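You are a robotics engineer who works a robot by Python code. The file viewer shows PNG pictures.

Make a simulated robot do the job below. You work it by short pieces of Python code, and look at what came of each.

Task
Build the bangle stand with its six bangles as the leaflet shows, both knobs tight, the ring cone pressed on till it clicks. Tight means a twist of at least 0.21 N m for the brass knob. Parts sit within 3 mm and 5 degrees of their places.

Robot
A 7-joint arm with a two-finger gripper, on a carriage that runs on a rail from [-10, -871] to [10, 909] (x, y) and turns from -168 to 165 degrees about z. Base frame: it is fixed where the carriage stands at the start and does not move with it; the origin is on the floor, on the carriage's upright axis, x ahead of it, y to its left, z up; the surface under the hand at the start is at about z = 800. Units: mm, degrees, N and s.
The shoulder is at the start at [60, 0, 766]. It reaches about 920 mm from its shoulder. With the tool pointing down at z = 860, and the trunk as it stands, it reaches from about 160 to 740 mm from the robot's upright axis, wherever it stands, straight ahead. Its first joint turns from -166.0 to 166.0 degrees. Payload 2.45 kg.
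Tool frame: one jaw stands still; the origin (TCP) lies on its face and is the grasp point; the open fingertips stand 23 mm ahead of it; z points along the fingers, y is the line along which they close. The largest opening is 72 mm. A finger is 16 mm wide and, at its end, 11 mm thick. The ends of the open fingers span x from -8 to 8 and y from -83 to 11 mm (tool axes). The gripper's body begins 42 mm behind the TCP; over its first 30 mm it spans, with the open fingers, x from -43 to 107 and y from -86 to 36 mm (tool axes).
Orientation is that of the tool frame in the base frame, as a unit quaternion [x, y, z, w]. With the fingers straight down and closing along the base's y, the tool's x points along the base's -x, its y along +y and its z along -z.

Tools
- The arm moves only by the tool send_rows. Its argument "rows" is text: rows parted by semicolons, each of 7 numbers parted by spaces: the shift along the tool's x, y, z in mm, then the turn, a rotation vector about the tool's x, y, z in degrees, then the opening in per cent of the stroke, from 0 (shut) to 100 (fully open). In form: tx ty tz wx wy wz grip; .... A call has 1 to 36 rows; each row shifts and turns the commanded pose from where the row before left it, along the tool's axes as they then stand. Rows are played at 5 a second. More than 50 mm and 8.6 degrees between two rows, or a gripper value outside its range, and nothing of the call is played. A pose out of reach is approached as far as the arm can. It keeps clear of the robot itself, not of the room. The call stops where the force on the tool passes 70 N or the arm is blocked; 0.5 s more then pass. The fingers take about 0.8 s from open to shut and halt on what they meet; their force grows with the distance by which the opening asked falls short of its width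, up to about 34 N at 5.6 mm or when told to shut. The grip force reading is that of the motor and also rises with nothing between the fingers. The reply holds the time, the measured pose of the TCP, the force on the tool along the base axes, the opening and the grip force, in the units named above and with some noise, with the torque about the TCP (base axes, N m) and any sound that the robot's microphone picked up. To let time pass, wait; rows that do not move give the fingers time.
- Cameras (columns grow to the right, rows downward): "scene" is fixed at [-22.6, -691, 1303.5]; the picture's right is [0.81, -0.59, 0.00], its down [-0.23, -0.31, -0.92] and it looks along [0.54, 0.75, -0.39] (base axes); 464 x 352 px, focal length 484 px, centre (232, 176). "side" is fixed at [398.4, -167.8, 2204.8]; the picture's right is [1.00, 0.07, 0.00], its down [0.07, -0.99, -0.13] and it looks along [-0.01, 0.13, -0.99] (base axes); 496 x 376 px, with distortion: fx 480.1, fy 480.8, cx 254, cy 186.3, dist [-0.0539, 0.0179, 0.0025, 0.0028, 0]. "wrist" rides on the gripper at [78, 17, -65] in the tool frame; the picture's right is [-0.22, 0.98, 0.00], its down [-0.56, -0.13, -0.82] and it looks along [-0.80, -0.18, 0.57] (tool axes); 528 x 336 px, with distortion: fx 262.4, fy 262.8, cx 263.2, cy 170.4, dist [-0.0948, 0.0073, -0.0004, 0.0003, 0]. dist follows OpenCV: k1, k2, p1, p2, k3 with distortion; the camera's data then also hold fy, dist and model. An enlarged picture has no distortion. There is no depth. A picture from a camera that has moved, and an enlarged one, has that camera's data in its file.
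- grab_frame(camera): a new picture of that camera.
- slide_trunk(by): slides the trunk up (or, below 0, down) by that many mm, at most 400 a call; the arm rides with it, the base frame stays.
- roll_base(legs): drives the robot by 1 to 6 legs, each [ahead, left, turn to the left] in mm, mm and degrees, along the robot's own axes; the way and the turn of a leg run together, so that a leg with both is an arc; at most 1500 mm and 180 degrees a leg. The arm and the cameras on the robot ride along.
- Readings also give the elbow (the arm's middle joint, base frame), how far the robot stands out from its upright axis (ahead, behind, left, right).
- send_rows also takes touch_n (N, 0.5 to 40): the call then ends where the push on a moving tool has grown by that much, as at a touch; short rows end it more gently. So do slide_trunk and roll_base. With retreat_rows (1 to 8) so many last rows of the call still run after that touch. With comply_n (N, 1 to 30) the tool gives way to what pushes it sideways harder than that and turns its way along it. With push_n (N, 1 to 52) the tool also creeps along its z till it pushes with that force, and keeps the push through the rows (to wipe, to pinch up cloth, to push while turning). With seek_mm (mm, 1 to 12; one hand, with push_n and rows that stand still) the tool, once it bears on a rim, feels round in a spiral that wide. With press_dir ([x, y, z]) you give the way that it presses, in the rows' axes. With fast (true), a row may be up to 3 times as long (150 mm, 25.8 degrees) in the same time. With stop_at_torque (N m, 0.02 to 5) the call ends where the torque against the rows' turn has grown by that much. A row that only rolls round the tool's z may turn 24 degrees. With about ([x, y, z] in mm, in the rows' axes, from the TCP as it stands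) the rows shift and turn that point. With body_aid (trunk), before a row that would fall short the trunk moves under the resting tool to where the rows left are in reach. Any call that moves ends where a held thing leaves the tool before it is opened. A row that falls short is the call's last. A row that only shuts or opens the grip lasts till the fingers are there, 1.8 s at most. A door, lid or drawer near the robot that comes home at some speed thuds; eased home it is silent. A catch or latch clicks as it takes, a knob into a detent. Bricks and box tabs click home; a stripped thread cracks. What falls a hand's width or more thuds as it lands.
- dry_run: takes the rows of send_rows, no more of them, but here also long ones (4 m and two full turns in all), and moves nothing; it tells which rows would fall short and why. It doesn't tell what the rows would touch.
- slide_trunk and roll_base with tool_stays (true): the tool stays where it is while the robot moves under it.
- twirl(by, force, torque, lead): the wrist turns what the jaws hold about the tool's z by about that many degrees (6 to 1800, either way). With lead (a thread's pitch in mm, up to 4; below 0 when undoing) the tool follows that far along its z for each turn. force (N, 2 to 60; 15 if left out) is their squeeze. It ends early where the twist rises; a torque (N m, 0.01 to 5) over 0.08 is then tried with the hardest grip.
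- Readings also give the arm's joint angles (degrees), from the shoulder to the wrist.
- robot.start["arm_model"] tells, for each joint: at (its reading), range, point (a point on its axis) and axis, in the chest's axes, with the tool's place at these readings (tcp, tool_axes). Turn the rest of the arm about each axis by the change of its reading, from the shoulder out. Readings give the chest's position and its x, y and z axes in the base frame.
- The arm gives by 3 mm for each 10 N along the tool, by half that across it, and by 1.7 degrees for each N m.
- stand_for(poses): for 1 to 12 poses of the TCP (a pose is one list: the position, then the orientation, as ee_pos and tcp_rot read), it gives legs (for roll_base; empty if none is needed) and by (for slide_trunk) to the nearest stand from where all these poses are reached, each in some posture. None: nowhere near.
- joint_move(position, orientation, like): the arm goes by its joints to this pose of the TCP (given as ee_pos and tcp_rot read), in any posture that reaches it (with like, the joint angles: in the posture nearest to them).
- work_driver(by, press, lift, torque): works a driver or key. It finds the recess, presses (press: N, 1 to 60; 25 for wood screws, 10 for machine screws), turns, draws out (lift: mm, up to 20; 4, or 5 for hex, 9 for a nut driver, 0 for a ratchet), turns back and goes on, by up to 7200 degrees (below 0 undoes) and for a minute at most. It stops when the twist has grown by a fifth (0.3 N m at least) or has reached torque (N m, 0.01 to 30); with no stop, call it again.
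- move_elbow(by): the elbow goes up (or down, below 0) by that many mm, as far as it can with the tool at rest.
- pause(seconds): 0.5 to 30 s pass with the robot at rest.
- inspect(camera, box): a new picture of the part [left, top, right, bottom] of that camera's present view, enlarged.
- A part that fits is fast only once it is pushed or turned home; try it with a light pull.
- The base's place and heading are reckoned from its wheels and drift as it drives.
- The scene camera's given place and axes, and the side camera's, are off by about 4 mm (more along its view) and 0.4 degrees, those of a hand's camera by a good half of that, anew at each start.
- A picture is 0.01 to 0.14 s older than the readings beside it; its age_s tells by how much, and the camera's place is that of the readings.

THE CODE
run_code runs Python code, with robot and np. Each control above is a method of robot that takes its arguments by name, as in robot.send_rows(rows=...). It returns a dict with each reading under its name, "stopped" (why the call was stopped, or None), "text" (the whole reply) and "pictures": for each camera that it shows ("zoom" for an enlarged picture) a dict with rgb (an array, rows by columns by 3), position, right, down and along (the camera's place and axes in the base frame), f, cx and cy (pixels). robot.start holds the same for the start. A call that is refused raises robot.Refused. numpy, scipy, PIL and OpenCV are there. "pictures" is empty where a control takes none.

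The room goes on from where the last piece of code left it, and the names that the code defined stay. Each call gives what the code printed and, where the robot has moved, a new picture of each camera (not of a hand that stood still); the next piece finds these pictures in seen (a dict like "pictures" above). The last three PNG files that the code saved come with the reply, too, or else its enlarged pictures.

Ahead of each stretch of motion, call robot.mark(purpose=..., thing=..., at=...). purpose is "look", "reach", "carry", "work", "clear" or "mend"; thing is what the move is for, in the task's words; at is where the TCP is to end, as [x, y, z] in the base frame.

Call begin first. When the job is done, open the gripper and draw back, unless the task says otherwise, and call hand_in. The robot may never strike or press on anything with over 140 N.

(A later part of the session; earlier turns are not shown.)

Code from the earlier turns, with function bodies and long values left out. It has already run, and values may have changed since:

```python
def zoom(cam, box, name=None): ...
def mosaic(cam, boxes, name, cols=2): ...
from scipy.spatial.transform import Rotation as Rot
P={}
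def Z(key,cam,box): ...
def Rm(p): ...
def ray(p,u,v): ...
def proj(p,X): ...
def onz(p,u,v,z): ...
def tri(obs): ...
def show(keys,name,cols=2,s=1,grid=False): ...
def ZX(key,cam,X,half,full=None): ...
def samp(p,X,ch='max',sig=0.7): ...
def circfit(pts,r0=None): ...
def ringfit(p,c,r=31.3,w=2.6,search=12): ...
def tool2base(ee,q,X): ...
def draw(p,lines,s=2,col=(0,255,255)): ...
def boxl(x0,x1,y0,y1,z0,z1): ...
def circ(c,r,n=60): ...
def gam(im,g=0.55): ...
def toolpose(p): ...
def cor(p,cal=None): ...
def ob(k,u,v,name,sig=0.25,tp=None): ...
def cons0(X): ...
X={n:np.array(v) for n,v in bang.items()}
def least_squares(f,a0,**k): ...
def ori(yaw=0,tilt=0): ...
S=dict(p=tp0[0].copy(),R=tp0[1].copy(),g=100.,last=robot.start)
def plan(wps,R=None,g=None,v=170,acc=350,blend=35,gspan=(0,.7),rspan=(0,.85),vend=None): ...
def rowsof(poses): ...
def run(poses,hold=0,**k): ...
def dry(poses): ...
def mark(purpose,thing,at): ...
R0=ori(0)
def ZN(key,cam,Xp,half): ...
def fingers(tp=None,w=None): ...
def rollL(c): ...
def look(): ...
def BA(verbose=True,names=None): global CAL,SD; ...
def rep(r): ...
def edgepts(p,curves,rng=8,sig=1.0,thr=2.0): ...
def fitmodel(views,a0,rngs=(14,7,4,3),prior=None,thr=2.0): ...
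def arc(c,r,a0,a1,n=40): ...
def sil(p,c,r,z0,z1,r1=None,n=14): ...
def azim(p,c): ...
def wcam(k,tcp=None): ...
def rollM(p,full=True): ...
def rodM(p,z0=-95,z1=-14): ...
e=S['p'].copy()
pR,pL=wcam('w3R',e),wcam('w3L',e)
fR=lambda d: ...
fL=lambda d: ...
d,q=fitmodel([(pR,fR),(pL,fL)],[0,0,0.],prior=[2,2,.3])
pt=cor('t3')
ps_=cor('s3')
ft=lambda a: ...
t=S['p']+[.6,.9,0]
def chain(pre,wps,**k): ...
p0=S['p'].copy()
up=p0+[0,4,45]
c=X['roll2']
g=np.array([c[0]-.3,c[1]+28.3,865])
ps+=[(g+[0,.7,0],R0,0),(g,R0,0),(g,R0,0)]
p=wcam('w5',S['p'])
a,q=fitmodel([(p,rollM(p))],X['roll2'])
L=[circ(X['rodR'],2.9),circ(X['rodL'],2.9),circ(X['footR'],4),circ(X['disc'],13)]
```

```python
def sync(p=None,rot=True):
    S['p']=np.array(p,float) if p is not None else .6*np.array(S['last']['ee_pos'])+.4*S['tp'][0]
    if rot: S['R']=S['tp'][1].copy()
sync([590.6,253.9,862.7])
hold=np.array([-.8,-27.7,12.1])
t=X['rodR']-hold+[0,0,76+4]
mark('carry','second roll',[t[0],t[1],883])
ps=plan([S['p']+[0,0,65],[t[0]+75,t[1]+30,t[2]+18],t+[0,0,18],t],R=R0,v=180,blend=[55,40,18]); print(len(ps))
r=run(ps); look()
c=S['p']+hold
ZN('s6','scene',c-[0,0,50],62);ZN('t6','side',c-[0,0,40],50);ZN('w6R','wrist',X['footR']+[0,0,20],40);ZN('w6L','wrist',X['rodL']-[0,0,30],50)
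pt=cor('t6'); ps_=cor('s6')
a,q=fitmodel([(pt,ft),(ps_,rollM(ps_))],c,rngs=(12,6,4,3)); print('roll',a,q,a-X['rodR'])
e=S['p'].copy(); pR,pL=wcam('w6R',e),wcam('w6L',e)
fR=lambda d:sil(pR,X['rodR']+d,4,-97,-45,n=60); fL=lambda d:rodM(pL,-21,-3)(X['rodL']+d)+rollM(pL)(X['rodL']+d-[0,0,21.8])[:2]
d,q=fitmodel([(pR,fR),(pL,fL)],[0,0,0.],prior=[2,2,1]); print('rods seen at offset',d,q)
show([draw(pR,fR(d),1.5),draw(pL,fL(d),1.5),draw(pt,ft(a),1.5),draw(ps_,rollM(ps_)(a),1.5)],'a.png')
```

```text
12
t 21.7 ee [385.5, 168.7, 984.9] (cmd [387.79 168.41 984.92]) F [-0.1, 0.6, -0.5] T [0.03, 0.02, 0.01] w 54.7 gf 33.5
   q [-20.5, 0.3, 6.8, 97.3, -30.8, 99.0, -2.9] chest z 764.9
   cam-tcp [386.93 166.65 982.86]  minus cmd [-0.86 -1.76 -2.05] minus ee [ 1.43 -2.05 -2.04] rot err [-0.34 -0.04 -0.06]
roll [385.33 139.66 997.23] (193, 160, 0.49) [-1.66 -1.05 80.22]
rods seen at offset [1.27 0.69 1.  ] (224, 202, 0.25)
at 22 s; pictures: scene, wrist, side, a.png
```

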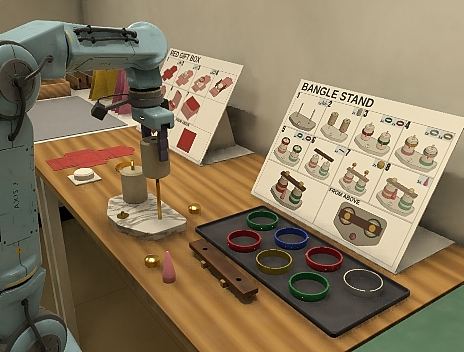

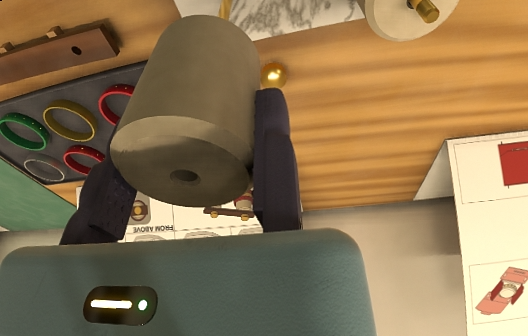

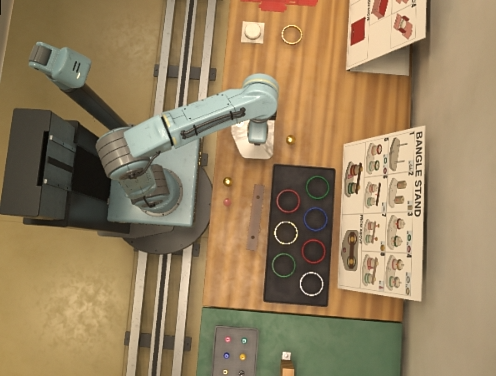

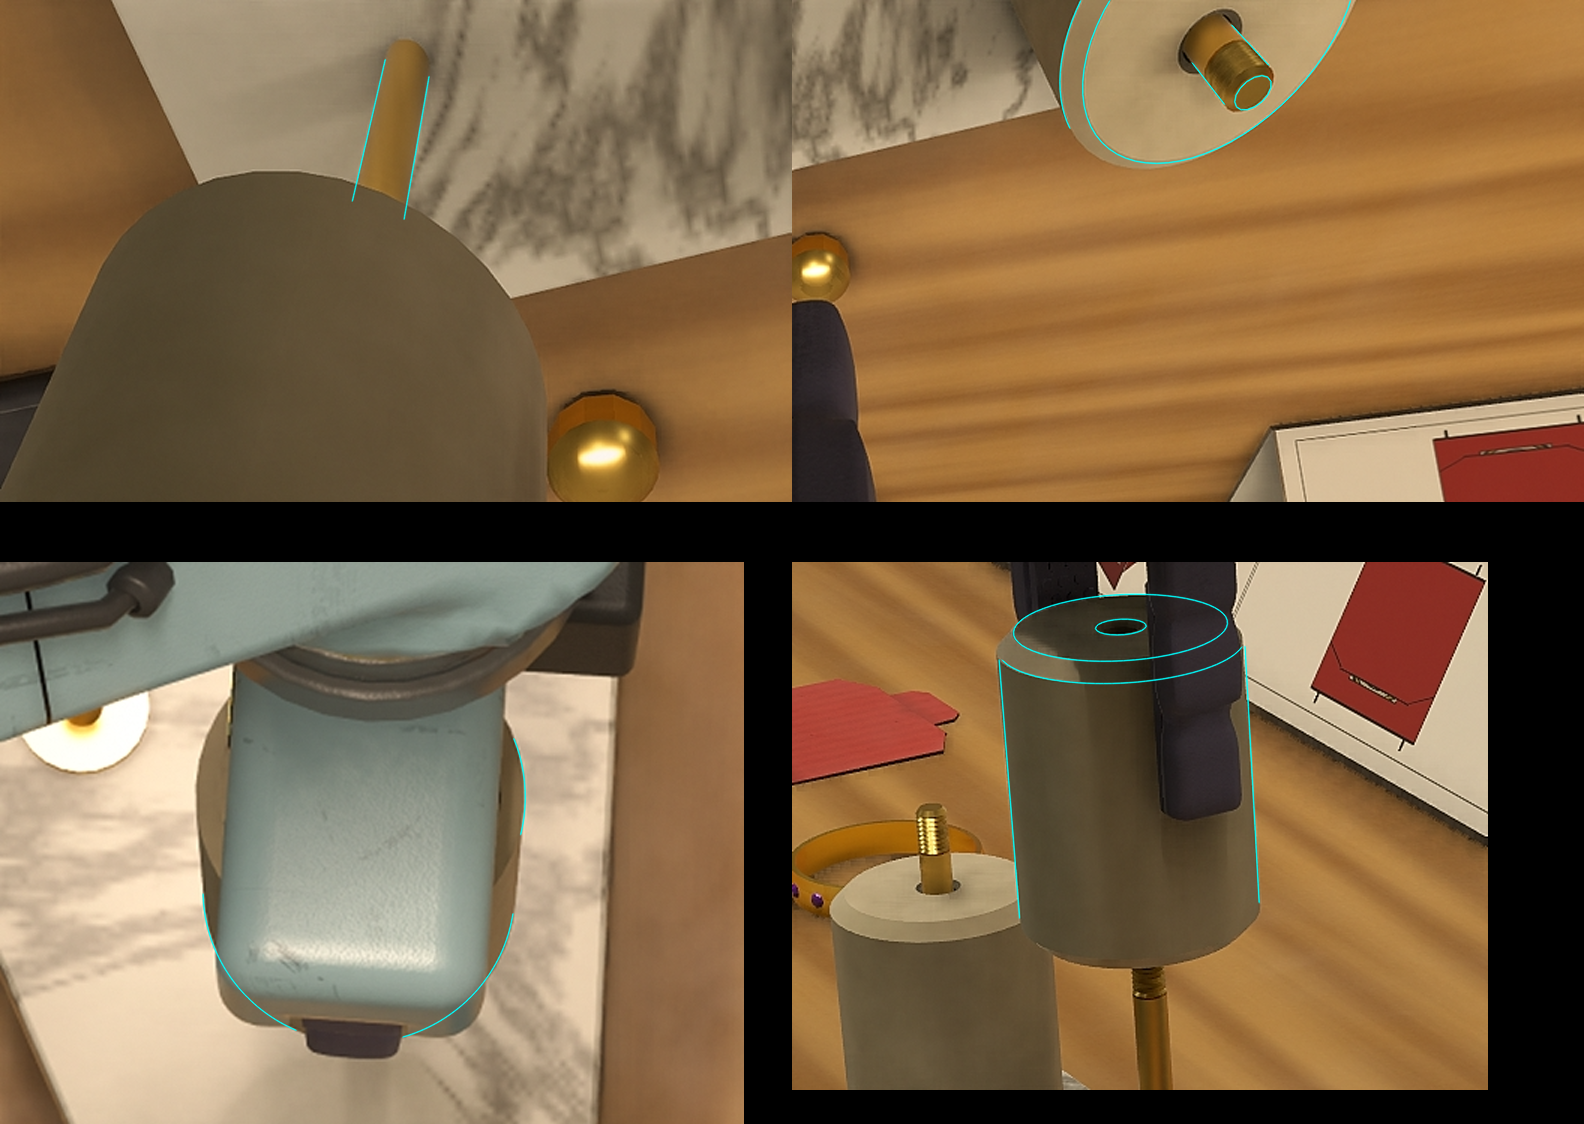

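```python
S['R']=Rot.from_euler('x',-.13,degrees=True).as_matrix()@R0
t=S['p']+[1.2,.7,0]
ps=plan([t-[0,0,2.5],[t[0]-.5,t[1]-.3,883.0]],R=R0,rspan=(0,.03),v=24,acc=60,blend=1); print(len(ps))
r=run(ps,touch_n=7); look()
ZN('s7','scene',X['footR']+[0,0,45],62)
c=np.r_[X['footR'][:2],X['footR'][2]+76]
show([gam(draw(cor('s7'),rollL(c)+[circ(X['rodL'],3)],1.5),.7)],'a.png')
# bangle profile
for n in('r1','au'):
    for cam in 'sw':
        p=cor(cam+'_'+n); L=[circ(X[n],30.5),circ(X[n]-[0,0,15],30.5),circ(X[n]-[0,0,7.5],34 if n=='r1' else 33)]
        P['o'+cam+n]=dict(rgb=draw(p,L,1.6))
show(['osr1','owr1','osau','owau'],'b.png')
```

```text
24
t 26.8 ee [388.7, 167.6, 884.1] (cmd [388.49 168.81 883.  ]) F [-0.1, -0.9, -1.1] T [0.0, 0.01, -0.03] w 54.7 gf 33.2
   q [-20.4, 2.9, 7.0, 112.6, -21.7, 75.7, 6.5] chest z 764.8
   cam-tcp [388.32 168.   882.08]  minus cmd [-0.17 -0.81 -0.92] minus ee [-0.38  0.4  -2.02] rot err [ 0.02 -0.36  0.04]
at 27 s; pictures: scene, wrist, side, a.png, b.png
```

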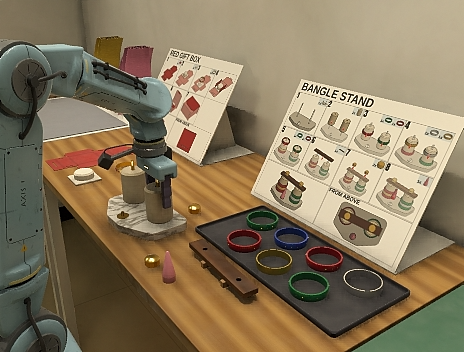

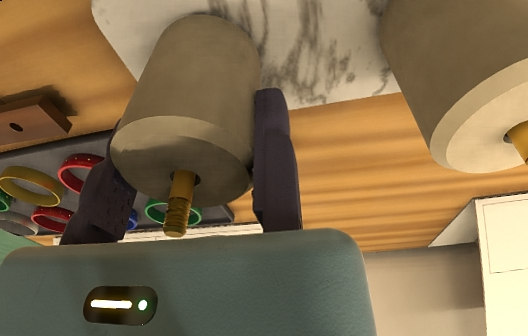

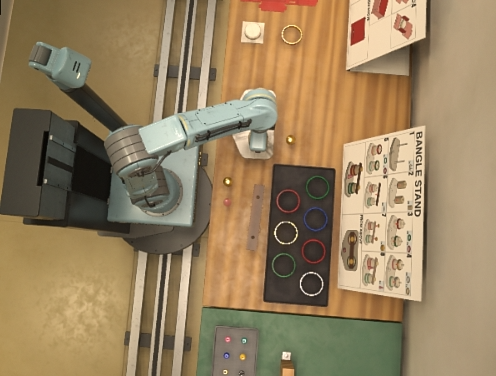

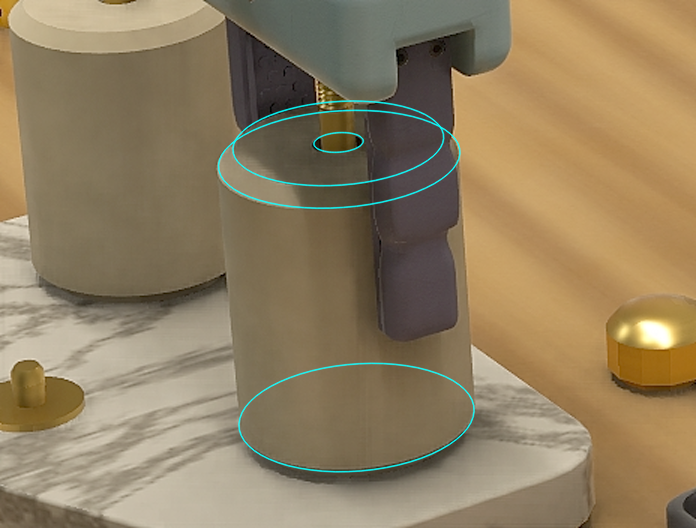

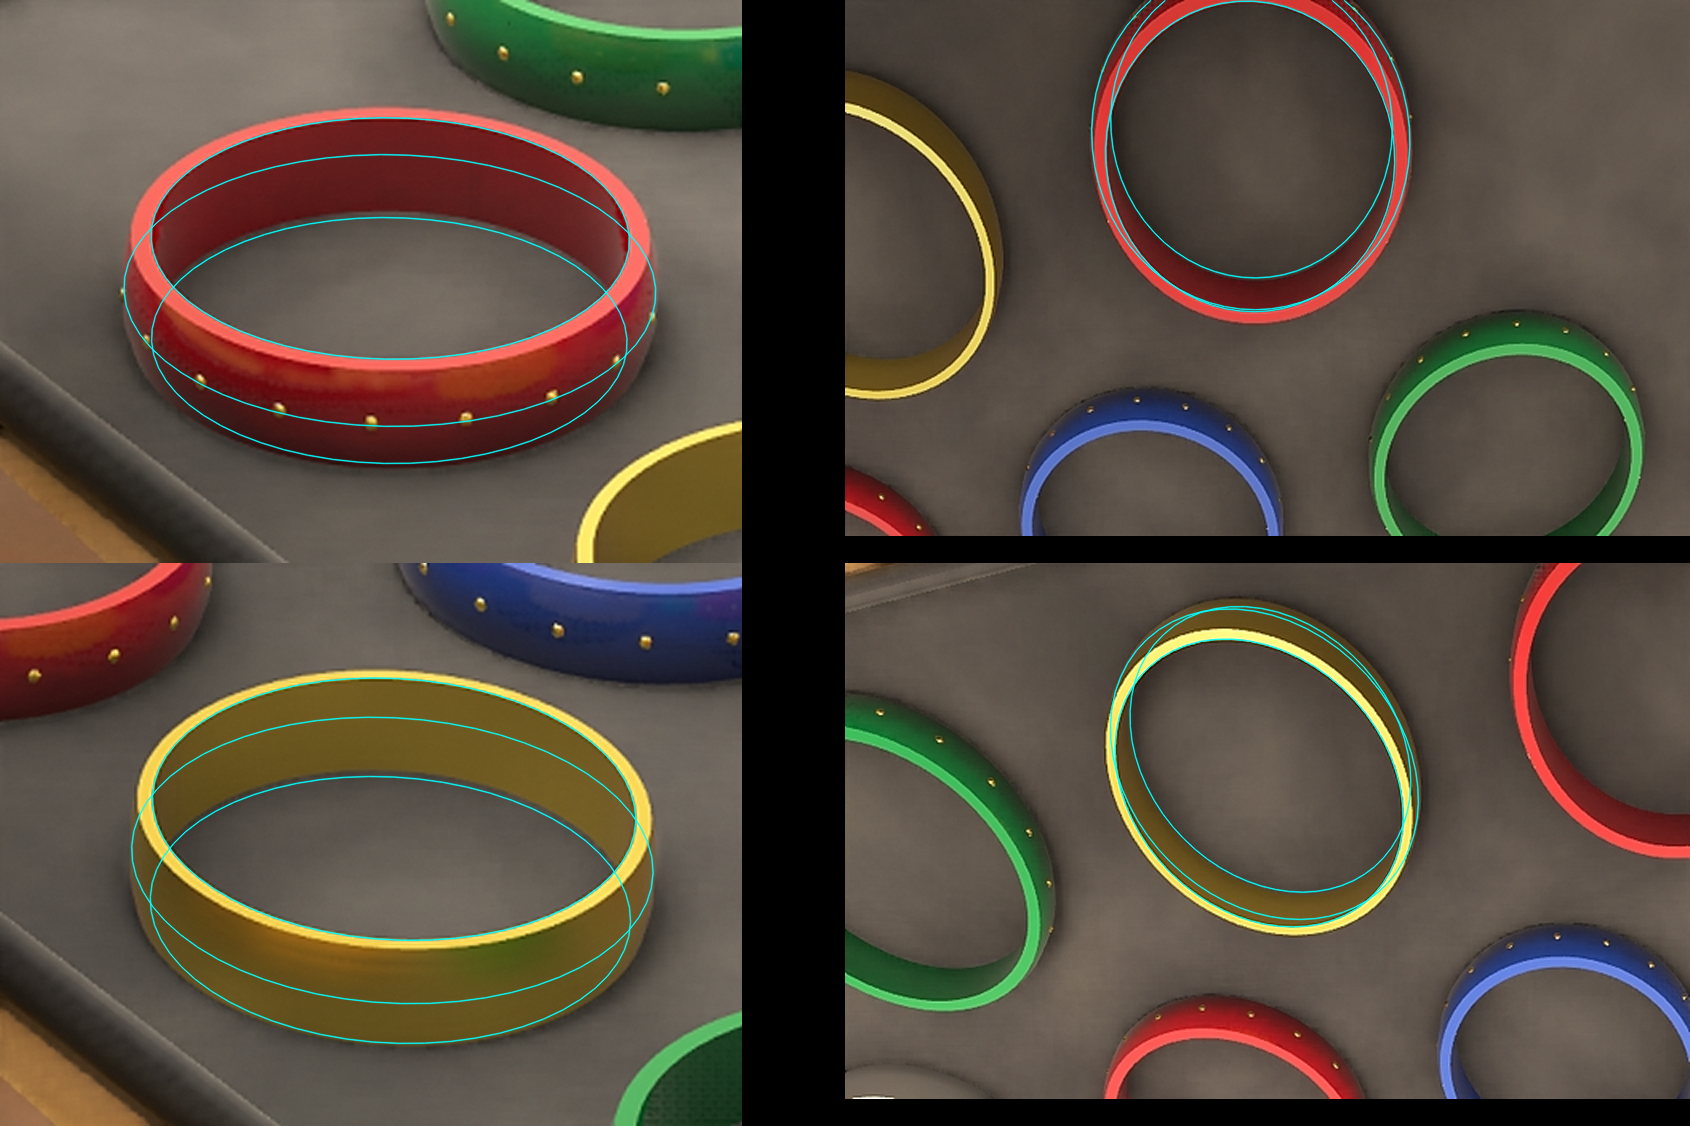

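```python
sync([387.8,168.2,883.4],rot=False)
RO=dict(r1=34,r2=34,g1=34,g2=34,au=33.2,ag=33.2); RT=dict(r1=33.1,r2=33.1,g1=33.1,g2=33.1,au=32.45,ag=32.45)
NAME=dict(r1='first red bangle',g1='first green bangle',au='gold bangle',ag='silver bangle',r2='second red bangle',g2='second green bangle')
def bangM(p,n):
    def fn(a):
        b=azim(p,a); return [circ(a,30.5,70),circ(a,RT[n],70),arc(a-[0,0,14],30.5,b+130,b+230,16)]
    return fn
def see_bangle(n,c=None,name='a.png'):
    c=X[n] if c is None else c
    ZN('wb','wrist',c,42); p=wcam('wb',S['p']); a,q=fitmodel([(p,bangM(p,n))],c,rngs=(9,5,3,3)); 
    best=(q[1],a,q)
    if q[1]<.6*q[0]:
        for d in([2,0,0],[-2,0,0],[0,2,0],[0,-2,0],[0,0,2],[0,0,-2]):
            a,q=fitmodel([(p,bangM(p,n))],c+d,rngs=(7,4,3))
            if q[1]>best[0]: best=(q[1],a,q)
    _,a,q=best
    print(n,'seen',a,q,'minus expected',a-c,'rel',a-S['p'])
    P['owb']=dict(rgb=gam(draw(p,bangM(p,n)(a),1.5),.8)); return a
p0=S['p'].copy(); up=p0+[0,4,48]
mark('clear','second roll',up)
run(chain([(p0,R0,100),(p0+[0,1,0],R0,100),(p0+[0,3,1],R0,100)],[up],v=150))
n='r1'; h=X[n]+[0,36,38]
mark('reach',NAME[n],X[n]+[0,34,13])
r=run(plan([up+[22,0,32],h+[-5,15,65],h],v=190,blend=[25,50])); look()
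a=see_bangle(n); show(['owb'],'a.png')
```

```text
t 29.1 ee [389.6, 172.6, 930.9] (cmd [387.8 172.2 931.4]) F [0.3, 0.2, 0.2] T [-0.02, 0.01, -0.01] w 71.6 gf 0.1
   q [-20.6, 1.6, 7.4, 105.4, -25.5, 86.4, 3.0] chest z 764.9
t 31.6 ee [485.6, 11.9, 855.7] (cmd [485.39  11.25 855.42]) F [0.3, 1.1, -0.8] T [-0.05, -0.01, -0.05] w 71.6 gf 0.0
   q [-4.6, 11.8, -3.7, 106.4, -19.1, 72.4, -19.4] chest z 764.9
   cam-tcp [485.19  12.64 853.54]  minus cmd [-0.2   1.4  -1.88] minus ee [-0.41  0.74 -2.16] rot err [ 0.12 -0.43 -0.01]
r1 seen [486.33 -25.15 818.85] (156, 156, 0.01) minus expected [ 0.94 -0.39  1.43] rel [  0.94 -36.39 -36.57]
at 32 s; pictures: scene, wrist, side, a.png
```

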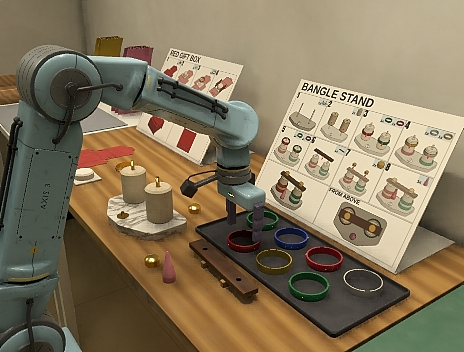

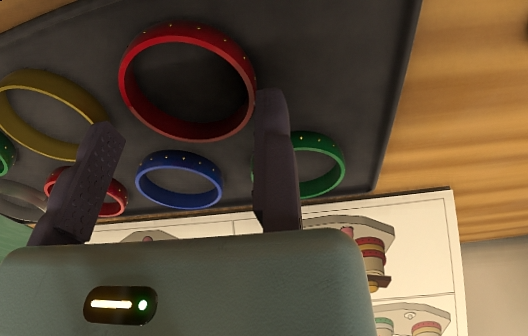

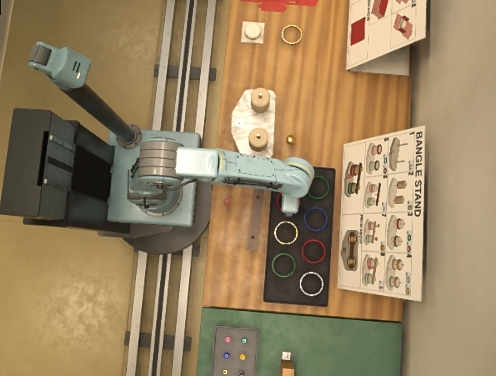

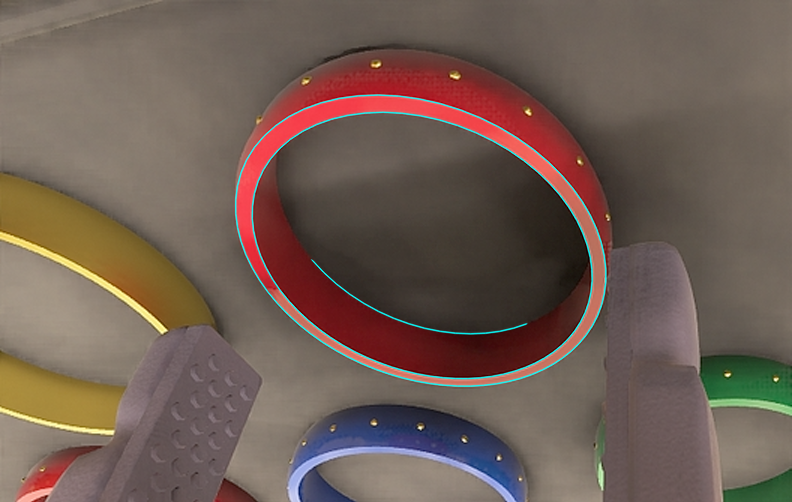

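```python
S['R']=Rot.from_euler('y',-.3,degrees=True).as_matrix()@R0
YB=-0.45   # wrist camera's bias in y
def grip_bangle(n,a):
    a=a-[0,YB,0]; d=a-X[n]; S['p']=S['p']-d; a=X[n]
    g=a+[0,RO[n]-.1,13.5]; mid=a+[0,35.8,13.5]; gv=(2*RO[n]-4)/72*100
    mark('reach',NAME[n],g)
    ps=plan([mid+[0,0,14],mid],R=R0,rspan=(0,.4),v=50,acc=150,blend=4)
    ps+=[(g*.6+mid*.4,R0,gv),(g,R0,gv),(g,R0,gv)]
    r=run(ps); look()
    b=see_bangle(n); return b-S['p']-[0,YB,0]
hold=grip_bangle(n,a)
ZN('sb','scene',X[n],40)
# roll tops
for k in 'LR':
    c=X['rod'+k]-[0,0,21.8]; ZN('tr'+k,'side',c,40);ZN('sr'+k,'scene',c-[0,0,25],55); pt,ps_=cor('tr'+k),cor('sr'+k)
    X['top'+k],q=fitmodel([(pt,lambda a:[circ(a,24.3),circ(a-[0,0,4],28)]),(ps_,rollM(ps_))],c,rngs=(6,4,3)); print(k,X['top'+k],q,X['top'+k]-c)
show(['owb',draw(cor('sb'),[],1.5)],'a.png')
```

```text
t 33.1 ee [488.0, 9.8, 832.4] (cmd [485.39   9.15 830.92]) F [-0.7, -0.4, -0.4] T [-0.01, -0.01, -0.03] w 67.1 gf 18.1
   q [-4.4, 13.6, -3.7, 108.2, -18.0, 68.8, -18.6] chest z 764.9
   cam-tcp [487.18  10.52 830.36]  minus cmd [ 1.79  1.38 -0.56] minus ee [-0.82  0.72 -2.04] rot err [-0.05  0.33  0.19]
r1 seen [483.6  -24.8  817.21] (156, 150, 0.01) minus expected [-1.79 -0.05 -0.22] rel [ -1.79 -33.95 -13.72]
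L [385.42 256.7  894.73] (267, 211, 0.27) [ 0.22 -0.02 -0.49]
R [387.44 140.51 894.67] (266, 204, 0.29) [ 0.45 -0.2  -0.55]
at 33 s; pictures: scene, wrist, side, a.png
```

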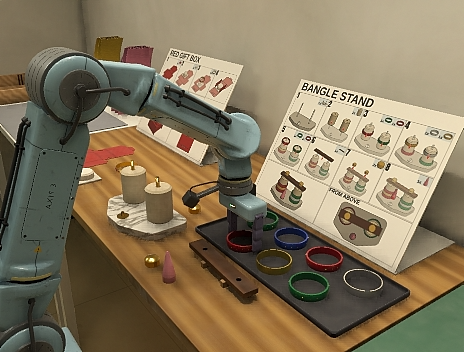

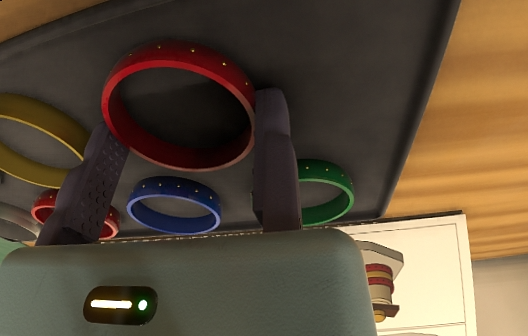

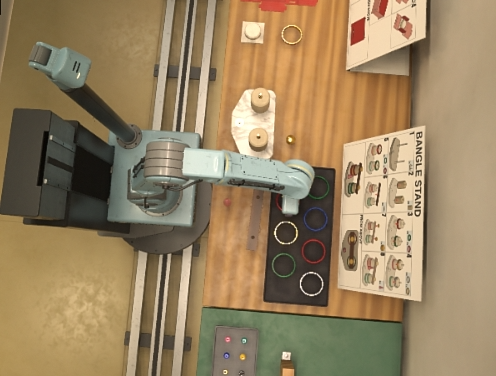

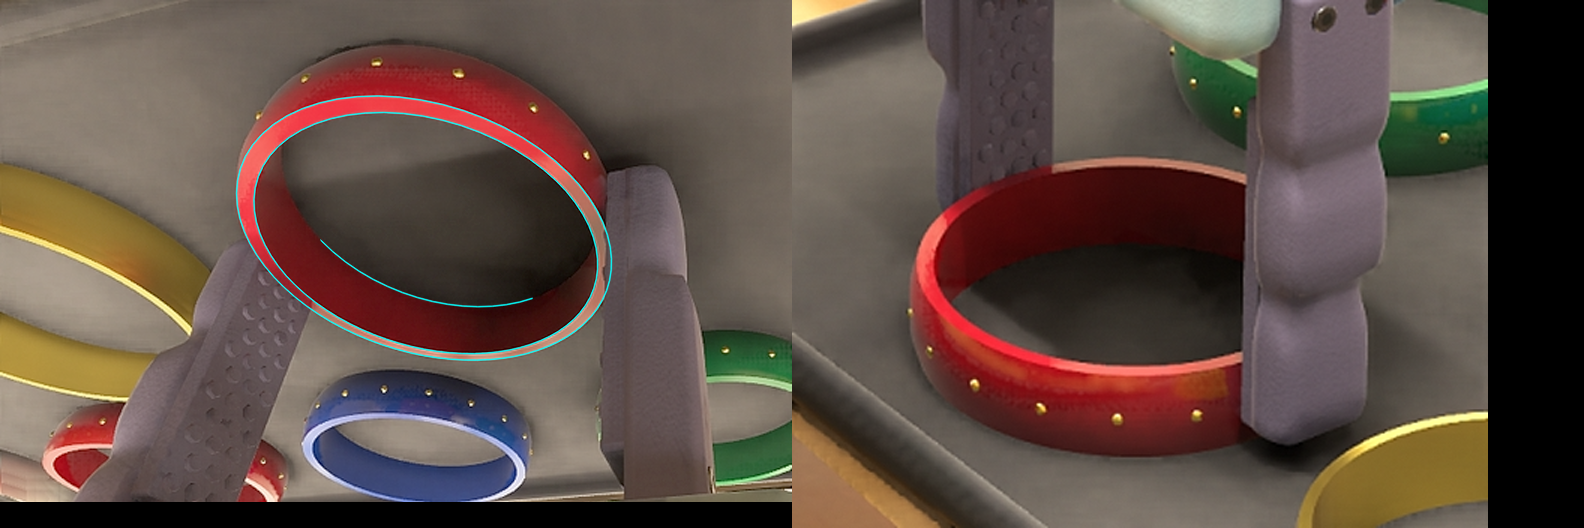

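```python
def carry_bangle(n,k,hold):
    S['p']=X[n]-hold
    t=X['top'+k]-hold+[0,0,14+8]; p0=S['p'].copy(); zc=968
    mark('carry',NAME[n],[t[0],t[1],878.5])
    d=(t-p0)*[1,1,0]; L=np.linalg.norm(d); u=d/L
    s=max(25,min(L-70,(110-p0[1])/u[1]))   # high before the right rod
    w2=p0+u*s; w2[2]=zc
    ps=plan([p0+[0,0,60],w2,[t[0],t[1],zc],t],R=R0,v=200,blend=[35,50,28]); print(len(ps))
    r=run(ps); look()
    return see_roll(n,k,hold)
def see_roll(n,k,hold):
    b=see_bangle(n,S['p']+hold)
    ZN('wr','wrist',X['top'+k]+[0,0,8],45); p=wcam('wr',S['p'])
    fn=lambda a:[arc(a,24.3,azim(p,a)-70,azim(p,a)+70,30),arc(a-[0,0,4],28,azim(p,a)-65,azim(p,a)+65,30)]+sil(p,a,28,-45,-6)+rodM(p,-20,-3)(a+X['rod'+k]-X['top'+k])
    a,q=fitmodel([(p,fn)],X['top'+k],rngs=(10,6,4,3),prior=[3,3,3]); print('roll seen',a,q,a-X['top'+k],'roll-bangle',a-b)
    ZN('sr','scene',X['top'+k]+[0,0,5],45)
    show([gam(draw(p,fn(a)+bangM(p,n)(b)[:2],1.5),.8),draw(cor('sr'),[circ(X['top'+k]+b-a,33.1)],1.5)],'a.png')
    return a,b
a,b=carry_bangle('r1','L',hold)
```

```text
13
t 36.2 ee [386.7, 292.7, 928.5] (cmd [387.21 290.2  930.45]) F [0.5, 0.2, -0.3] T [0.01, 0.01, 0.03] w 67.1 gf 18.2
   q [-30.9, 11.5, 13.2, 93.7, -29.1, 89.9, 17.9] chest z 764.9
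   cam-tcp [386.45 293.15 928.21]  minus cmd [-0.76  2.96 -2.24] minus ee [-0.25  0.45 -0.29] rot err [-0.09  0.38 -0.05]
r1 seen [385.26 256.25 916.73] (155, 149, 0.02) minus expected [-0.16 -0.45  0.  ] rel [ -1.95 -33.95 -13.72]
roll seen [386.36 253.11 893.37] (136, 94, 0.41) [ 0.94 -3.59 -1.36] roll-bangle [  1.1   -3.14 -23.36]
at 36 s; pictures: scene, wrist, side, a.png
```

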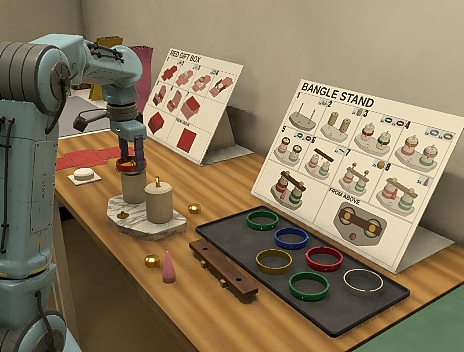

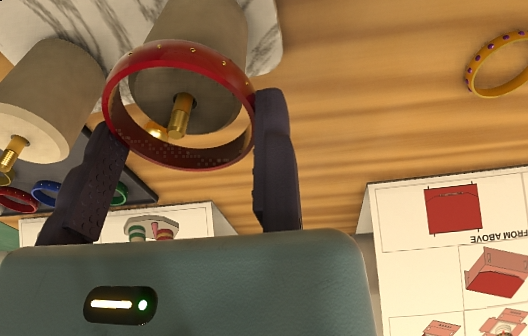

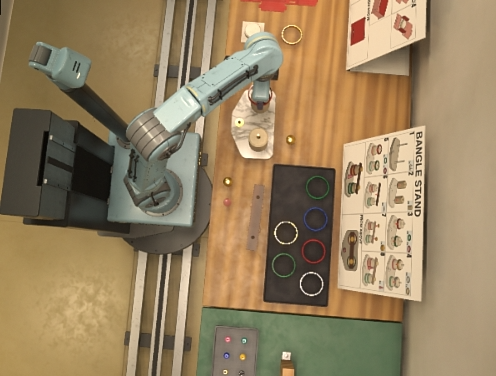

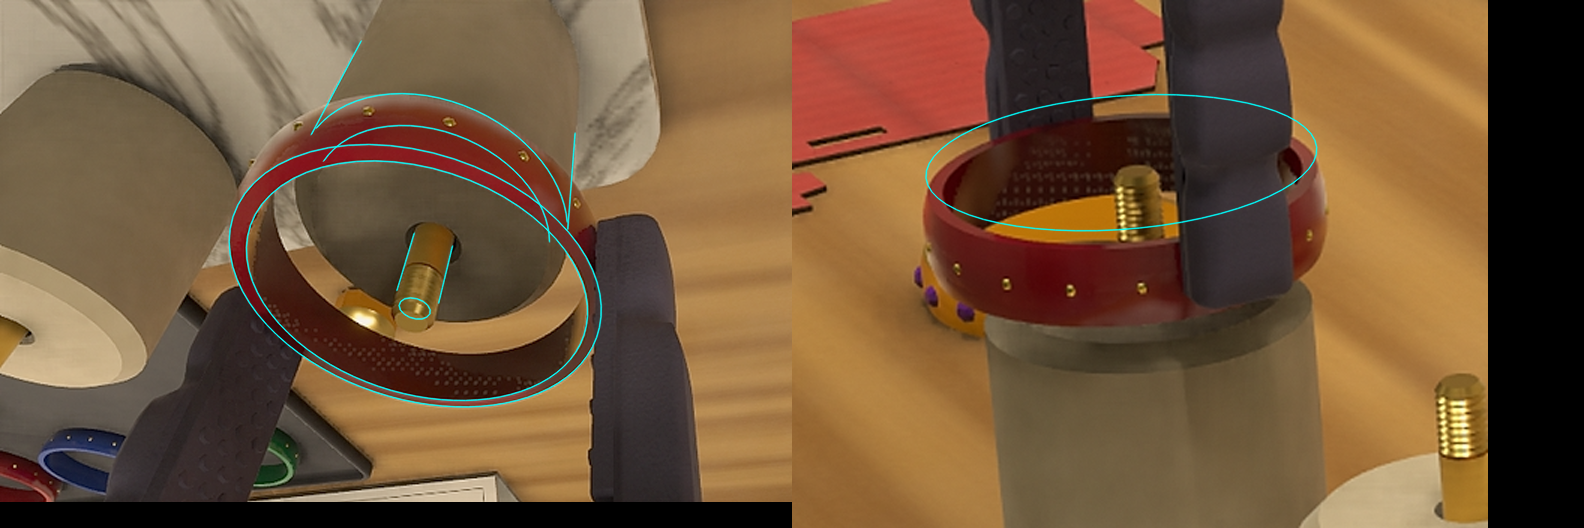

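```python
def see_roll(n,k,hold):
    b=see_bangle(n,S['p']+hold)
    d0=S['p']-(.6*np.array(S['last']['ee_pos'])+.4*S['tp'][0])
    ZN('wr','wrist',X['top'+k]+[0,0,0],50); p=wcam('wr',S['p'])
    ZN('sr','scene',X['top'+k]+[0,0,5],45); ps_=cor('sr')
    fn=lambda a:[arc(a,24.3,azim(p,a)+80,azim(p,a)+280,50),arc(a,5.75,azim(p,a)-110,azim(p,a)+110,14)]+sil(p,a,28,-65,-14)+rodM(p,-20,-3)(a+X['rod'+k]-X['top'+k])
    fs=lambda a:[circ(X['top'+k]+b-a,RT[n]),circ(X['top'+k]+b-a,30.5)]
    a,q=fitmodel([(p,fn),(ps_,fs)],X['top'+k]+d0+[0,YB,0],rngs=(8,5,3,3),prior=[3,3,3]); print('roll seen',a,q,a-X['top'+k],'roll-bangle',a-b)
    show([gam(draw(p,fn(a)+bangM(p,n)(b)[:2],1.5),.8),draw(ps_,fs(a),1.5)],'a.png')
    return a,b
a,b=see_roll('r1','L',hold)
```

```text
r1 seen [385.26 256.25 916.72] (155, 149, 0.01) minus expected [-0.16 -0.45 -0.  ] rel [ -1.94 -33.95 -13.72]
roll seen [386.42 253.11 896.77] (248, 213, 0.25) [ 1.   -3.59  2.04] roll-bangle [  1.16  -3.14 -19.96]
at 36 s; pictures: a.png
```

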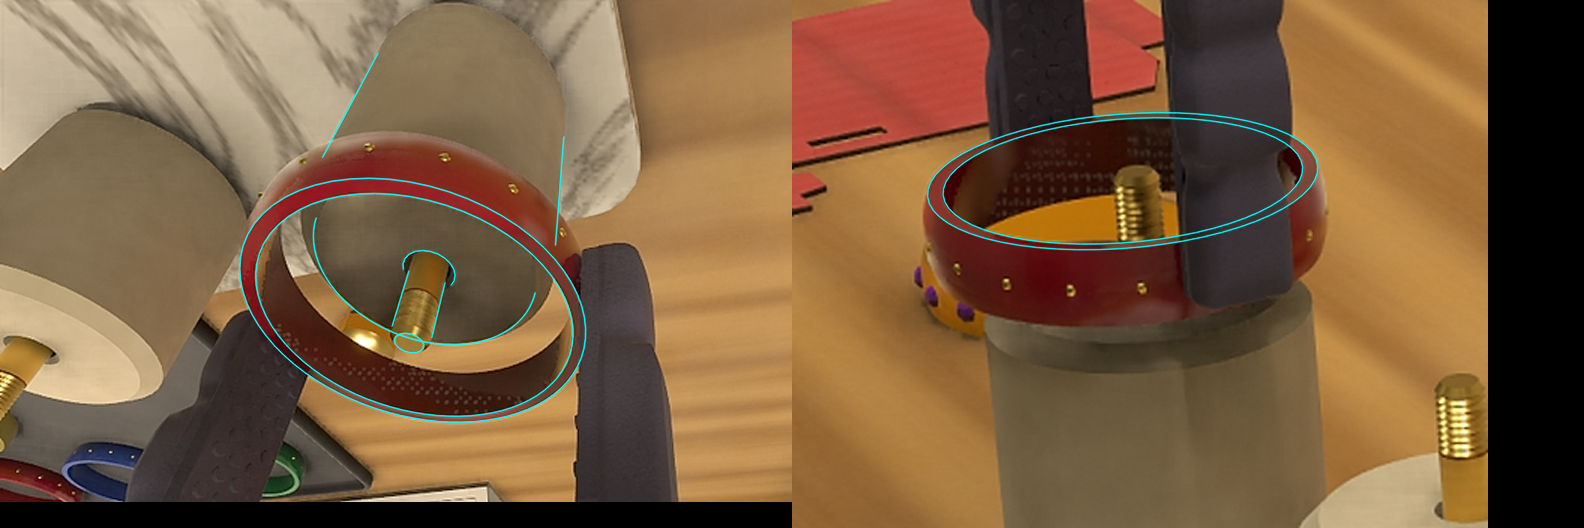

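```python
def lower_bangle(n,k,a,b,z=878.5):
    d=a-X['top'+k]-[0,YB,0]; hold=b-S['p']-[0,YB,0]
    S['p']=S['p']-d
    t=.5*(X['top'+k]+X['rod'+k])-hold
    ps=plan([[t[0],t[1],S['p'][2]-5],[t[0],t[1],z]],v=24,acc=60,blend=2)
    r=run(ps,touch_n=5); look()
    ZN('wr','wrist',X['top'+k]-[0,0,12],48); p=wcam('wr',S['p'])
    fn=lambda a:rollM(p)(a)[:2]
    a,q=fitmodel([(p,fn)],X['top'+k]+[0,YB,0],rngs=(12,6,3,3)); print('roll seen',a,q,a-X['top'+k],'roll-bangle',a-(S['p']+hold+[0,YB,0]))
    ZN('sr','scene',X['top'+k]-[0,0,25],60)
    show([gam(draw(p,fn(a)+bangM(p,n)(S['p']+hold+[0,YB,0])[:2],1.5),.8),draw(cor('sr'),[],1.5)],'a.png')
    S['p']=S['p']-(a-X['top'+k]-[0,YB,0])
    return hold
hold=lower_bangle('r1','L',a,b)
```

```text
t 39.0 ee [388.2, 288.5, 881.9] (cmd [387.25 290.21 878.5 ]) F [0.5, -0.4, -0.1] T [-0.03, -0.02, -0.01] w 67.1 gf 18.4
   q [-30.5, 12.6, 13.0, 100.5, -25.6, 79.9, 21.5] chest z 764.9
   cam-tcp [386.53 288.27 880.95]  minus cmd [-0.72 -1.94  2.45] minus ee [-1.67 -0.23 -0.95] rot err [-0.12  0.36  0.14]
roll seen [386.07 257.75 891.12] (92, 82, 0.26) [ 0.64  1.05 -3.61] roll-bangle [ 0.76  1.49 26.34]
at 39 s; pictures: scene, wrist, side, a.png
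```

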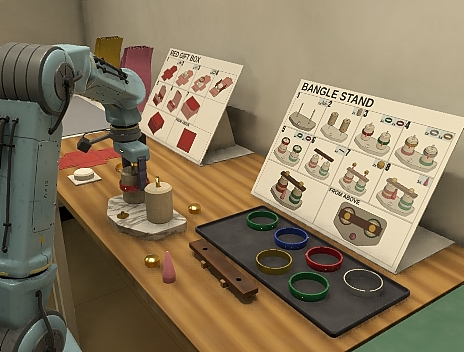

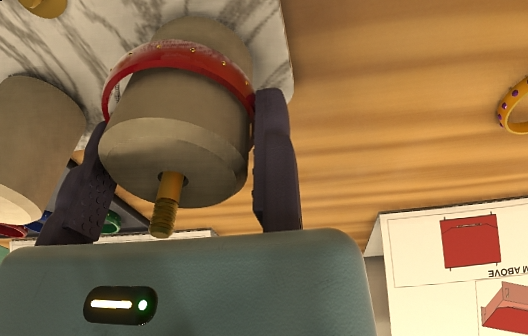

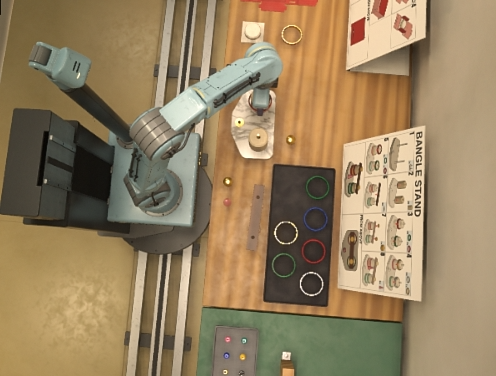

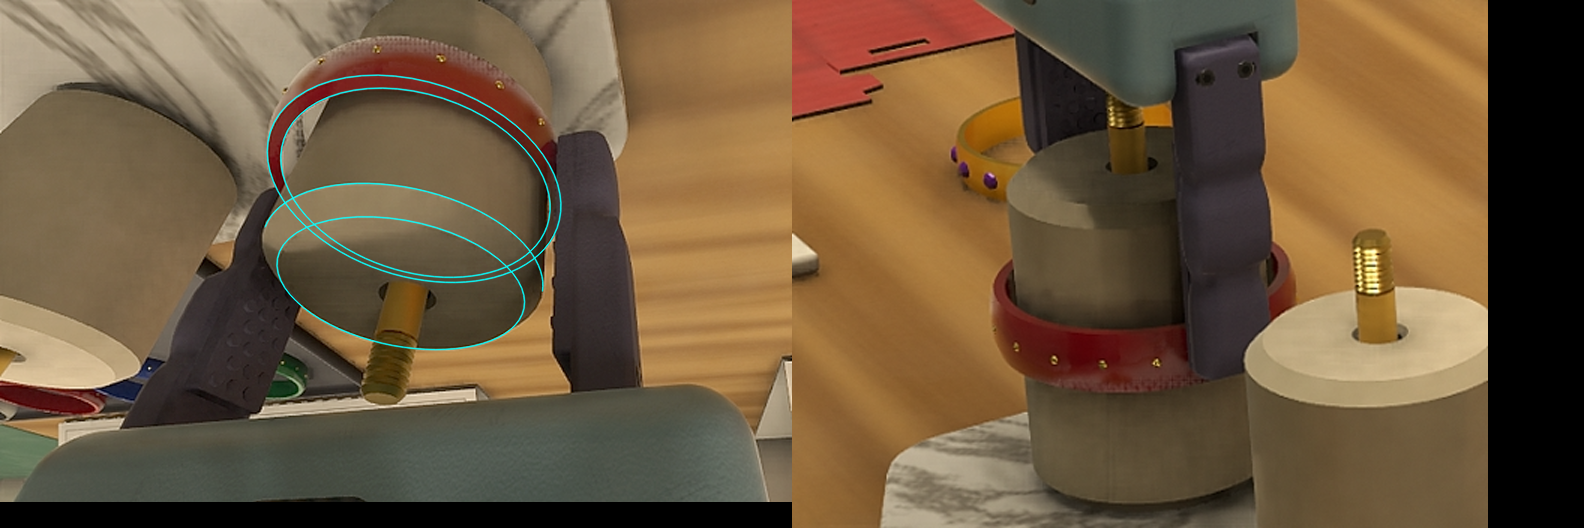

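```python
S['R']=Rot.from_rotvec([-.04,.1,.11],degrees=True).as_matrix()@R0
def release_and_next(n,k,hold,nxt,z=878.5):
    t=.5*(X['top'+k]+X['rod'+k])-hold; t[2]=z; g=S['g']; pre=[]
    if np.linalg.norm(t-S['p'])>.7: pre=[(.3*S['p']+.7*t,R0,g),(t,R0,g),(t,R0,g)]
    else: t=S['p'].copy()
    up=np.r_[t[0],t[1]+2.2,935]
    if pre: run(pre)
    mark('clear',NAME[n],up)
    run(chain([(t,R0,100),(t+[0,.8,0],R0,100),(t+[0,2,1],R0,100)],[up],v=150))
    if nxt:
        h=X[nxt]+[0,35.8,36]
        mark('reach',NAME[nxt],X[nxt]+[0,34,13])
        w1=up+[45,-8,28]
        r=run(plan([w1,h+[-3,15,70],h],v=200,acc=300,blend=[30,55]),hold=1); look()
def check_stack(k,z,n):
    c=np.r_[X['rod'+k][:2],z]
    ZN('sc','scene',c+[0,0,15],50);ZN('tc','side',c,48); ps_,pt=cor('sc'),cor('tc'); b=azim(ps_,c)
    fs=lambda a:[arc(a,RT[n],b-100,b+100,50),arc(a,30.5,b-100,b+100,50)]; ft=lambda a:[arc(a,RT[n],170,370,50),arc(a,30.5,190,350,50)]
    a,q=fitmodel([(ps_,fs),(pt,ft)],c,rngs=(12,6,3,3),prior=[4,4,2]); print('placed',n,a,q,'off rod axis',a-c)
    P['oc1']=dict(rgb=draw(ps_,fs(a),1.5));P['oc2']=dict(rgb=draw(pt,ft(a),1.5)); return a
release_and_next('r1','L',hold,'g1')
a=see_bangle('g1'); check_stack('L',833.2,'r1')
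show(['owb','oc1','oc2'],'a.png')
```

```text
t 39.7 ee [389.3, 290.8, 877.9] (cmd [387.25 290.21 878.5 ]) F [-0.9, 0.9, 0.2] T [0.01, 0.02, 0.0] w 67.1 gf 18.8
   q [-30.6, 13.1, 13.0, 100.7, -25.4, 79.1, 22.0] chest z 764.9
t 41.7 ee [390.5, 292.3, 936.3] (cmd [387.25 292.41 935.  ]) F [-0.4, 0.5, -1.2] T [-0.02, -0.02, 0.03] w 72.1 gf 0.0
   q [-30.5, 11.3, 13.1, 92.5, -29.3, 91.0, 17.0] chest z 764.9
t 44.7 ee [570.1, 54.5, 851.7] (cmd [568.07  56.04 853.43]) F [0.7, 0.1, -0.4] T [0.02, 0.0, 0.02] w 72.1 gf 0.1
   q [-3.7, 23.9, 3.1, 88.7, -23.7, 79.8, -15.8] chest z 764.9
   cam-tcp [570.62  54.73 852.16]  minus cmd [ 2.55 -1.31 -1.27] minus ee [0.52 0.23 0.46] rot err [0.36 0.09 0.07]
g1 seen [566.33  22.21 819.99] (155, 151, 0.02) minus expected [-1.74  1.96  2.56] rel [ -1.74 -33.84 -33.44]
placed r1 [386.19 255.73 833.55] (175, 161, 0.05) off rod axis [ 1.   -0.99  0.35]
at 45 s; pictures: scene, wrist, side, a.png
```

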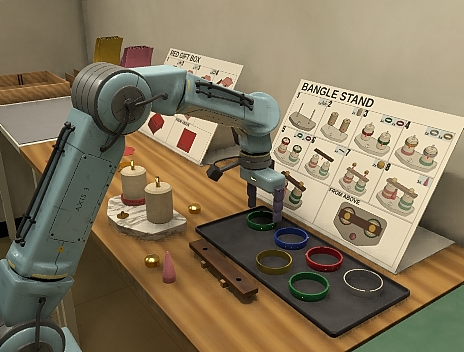

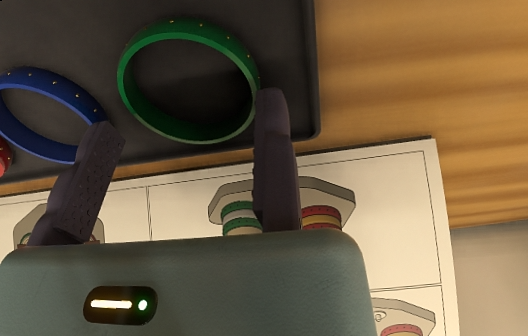

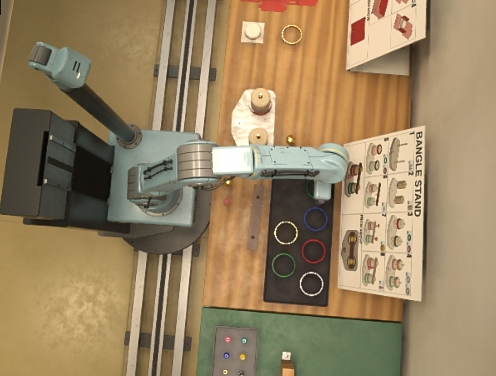

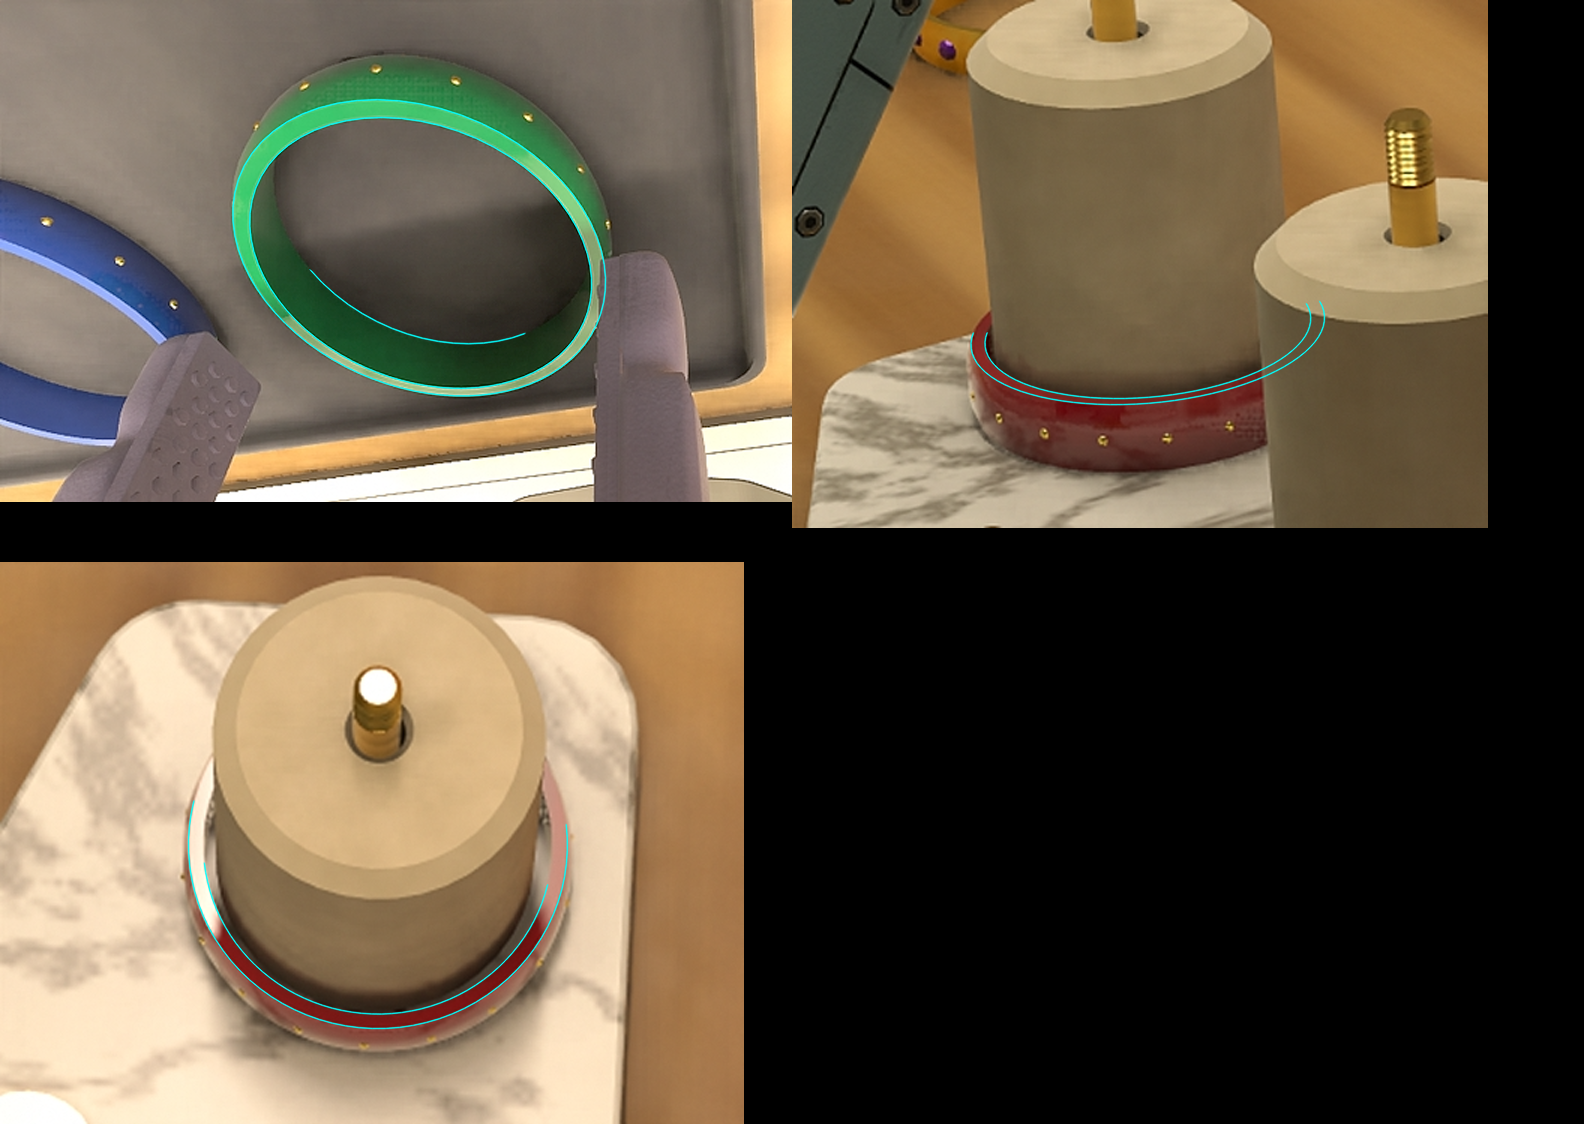

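```python
def grip_bangle(n,a,f=(.65,.65,.5)):
    a=a-[0,YB,0]; d=a-X[n]; S['p']=S['p']-d*f; a=X[n]
    g=a+[0,RO[n]-.2,13.5]; mid=a+[0,35.8,13.5]; gv=(2*RO[n]-4)/72*100
    mark('reach',NAME[n],g)
    ps=plan([mid+[0,0,14],mid],R=R0,rspan=(0,.4),v=40,acc=120,blend=4)
    ps+=[(g*.6+mid*.4,R0,gv),(g,R0,gv),(g,R0,gv)]
    r=run(ps,touch_n=6); look()
    b=see_bangle(n); 
    assert r['stopped'] is None and abs(r['gripper_width']-2*RO[n]+1)<1.5 and r['gripper_force']>10
    return b-S['p']-[0,YB,0]
def carry_bangle(n,k,hold):
    S['p']=X[n]-hold
    t=X['top'+k]-hold+[0,0,14+8]; p0=S['p'].copy(); zc=966
    mark('carry',NAME[n],[t[0],t[1],878.5])
    d=(t-p0)*[1,1,0]; L=np.linalg.norm(d); u=d/L
    s=max(25,min(L-75,(110-p0[1])/u[1]))
    w2=p0+u*s; w2[2]=zc
    ps=plan([p0+[0,0,60],w2,[t[0],t[1],zc],t],R=R0,v=190,acc=250,blend=[35,50,28]); print(len(ps))
    r=run(ps); look()
    return see_roll(n,k,hold)
hold=grip_bangle('g1',a)
a,b=carry_bangle('g1','R',hold)
```

```text
t 46.6 ee [569.6, 56.0, 833.0] (cmd [568.07  54.04 830.93]) F [0.2, -0.1, -0.1] T [0.01, 0.0, -0.01] w 67.0 gf 18.5
   q [-4.2, 24.5, 3.0, 91.2, -23.1, 75.9, -13.7] chest z 764.9
   cam-tcp [568.19  54.92 831.45]  minus cmd [0.12 0.87 0.52] minus ee [-1.41 -1.08 -1.55] rot err [-0.38 -0.03  0.17]
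g1 seen [567.55  19.92 817.22] (154, 150, 0.26) minus expected [-0.52 -0.32 -0.21] rel [ -0.52 -34.12 -13.71]
13
t 49.7 ee [389.0, 175.6, 929.2] (cmd [387.96 174.18 930.38]) F [0.2, 0.9, -0.7] T [0.01, 0.01, 0.01] w 67.0 gf 18.5
   q [-17.9, 2.1, 10.6, 105.0, -25.7, 86.9, 3.1] chest z 764.9
   cam-tcp [389.65 175.54 929.53]  minus cmd [ 1.68  1.37 -0.85] minus ee [ 0.65 -0.06  0.33] rot err [0.04 0.19 0.2 ]
g1 seen [387.65 139.99 916.12] (154, 146, 0.25) minus expected [ 0.21 -0.52 -0.55] rel [ -0.31 -34.19 -14.26]
roll seen [386.84 137.68 894.84] (245, 214, 0.27) [-0.6  -2.83  0.17] roll-bangle [ -0.81  -2.31 -21.28]
at 50 s; pictures: scene, wrist, side, a.png
```

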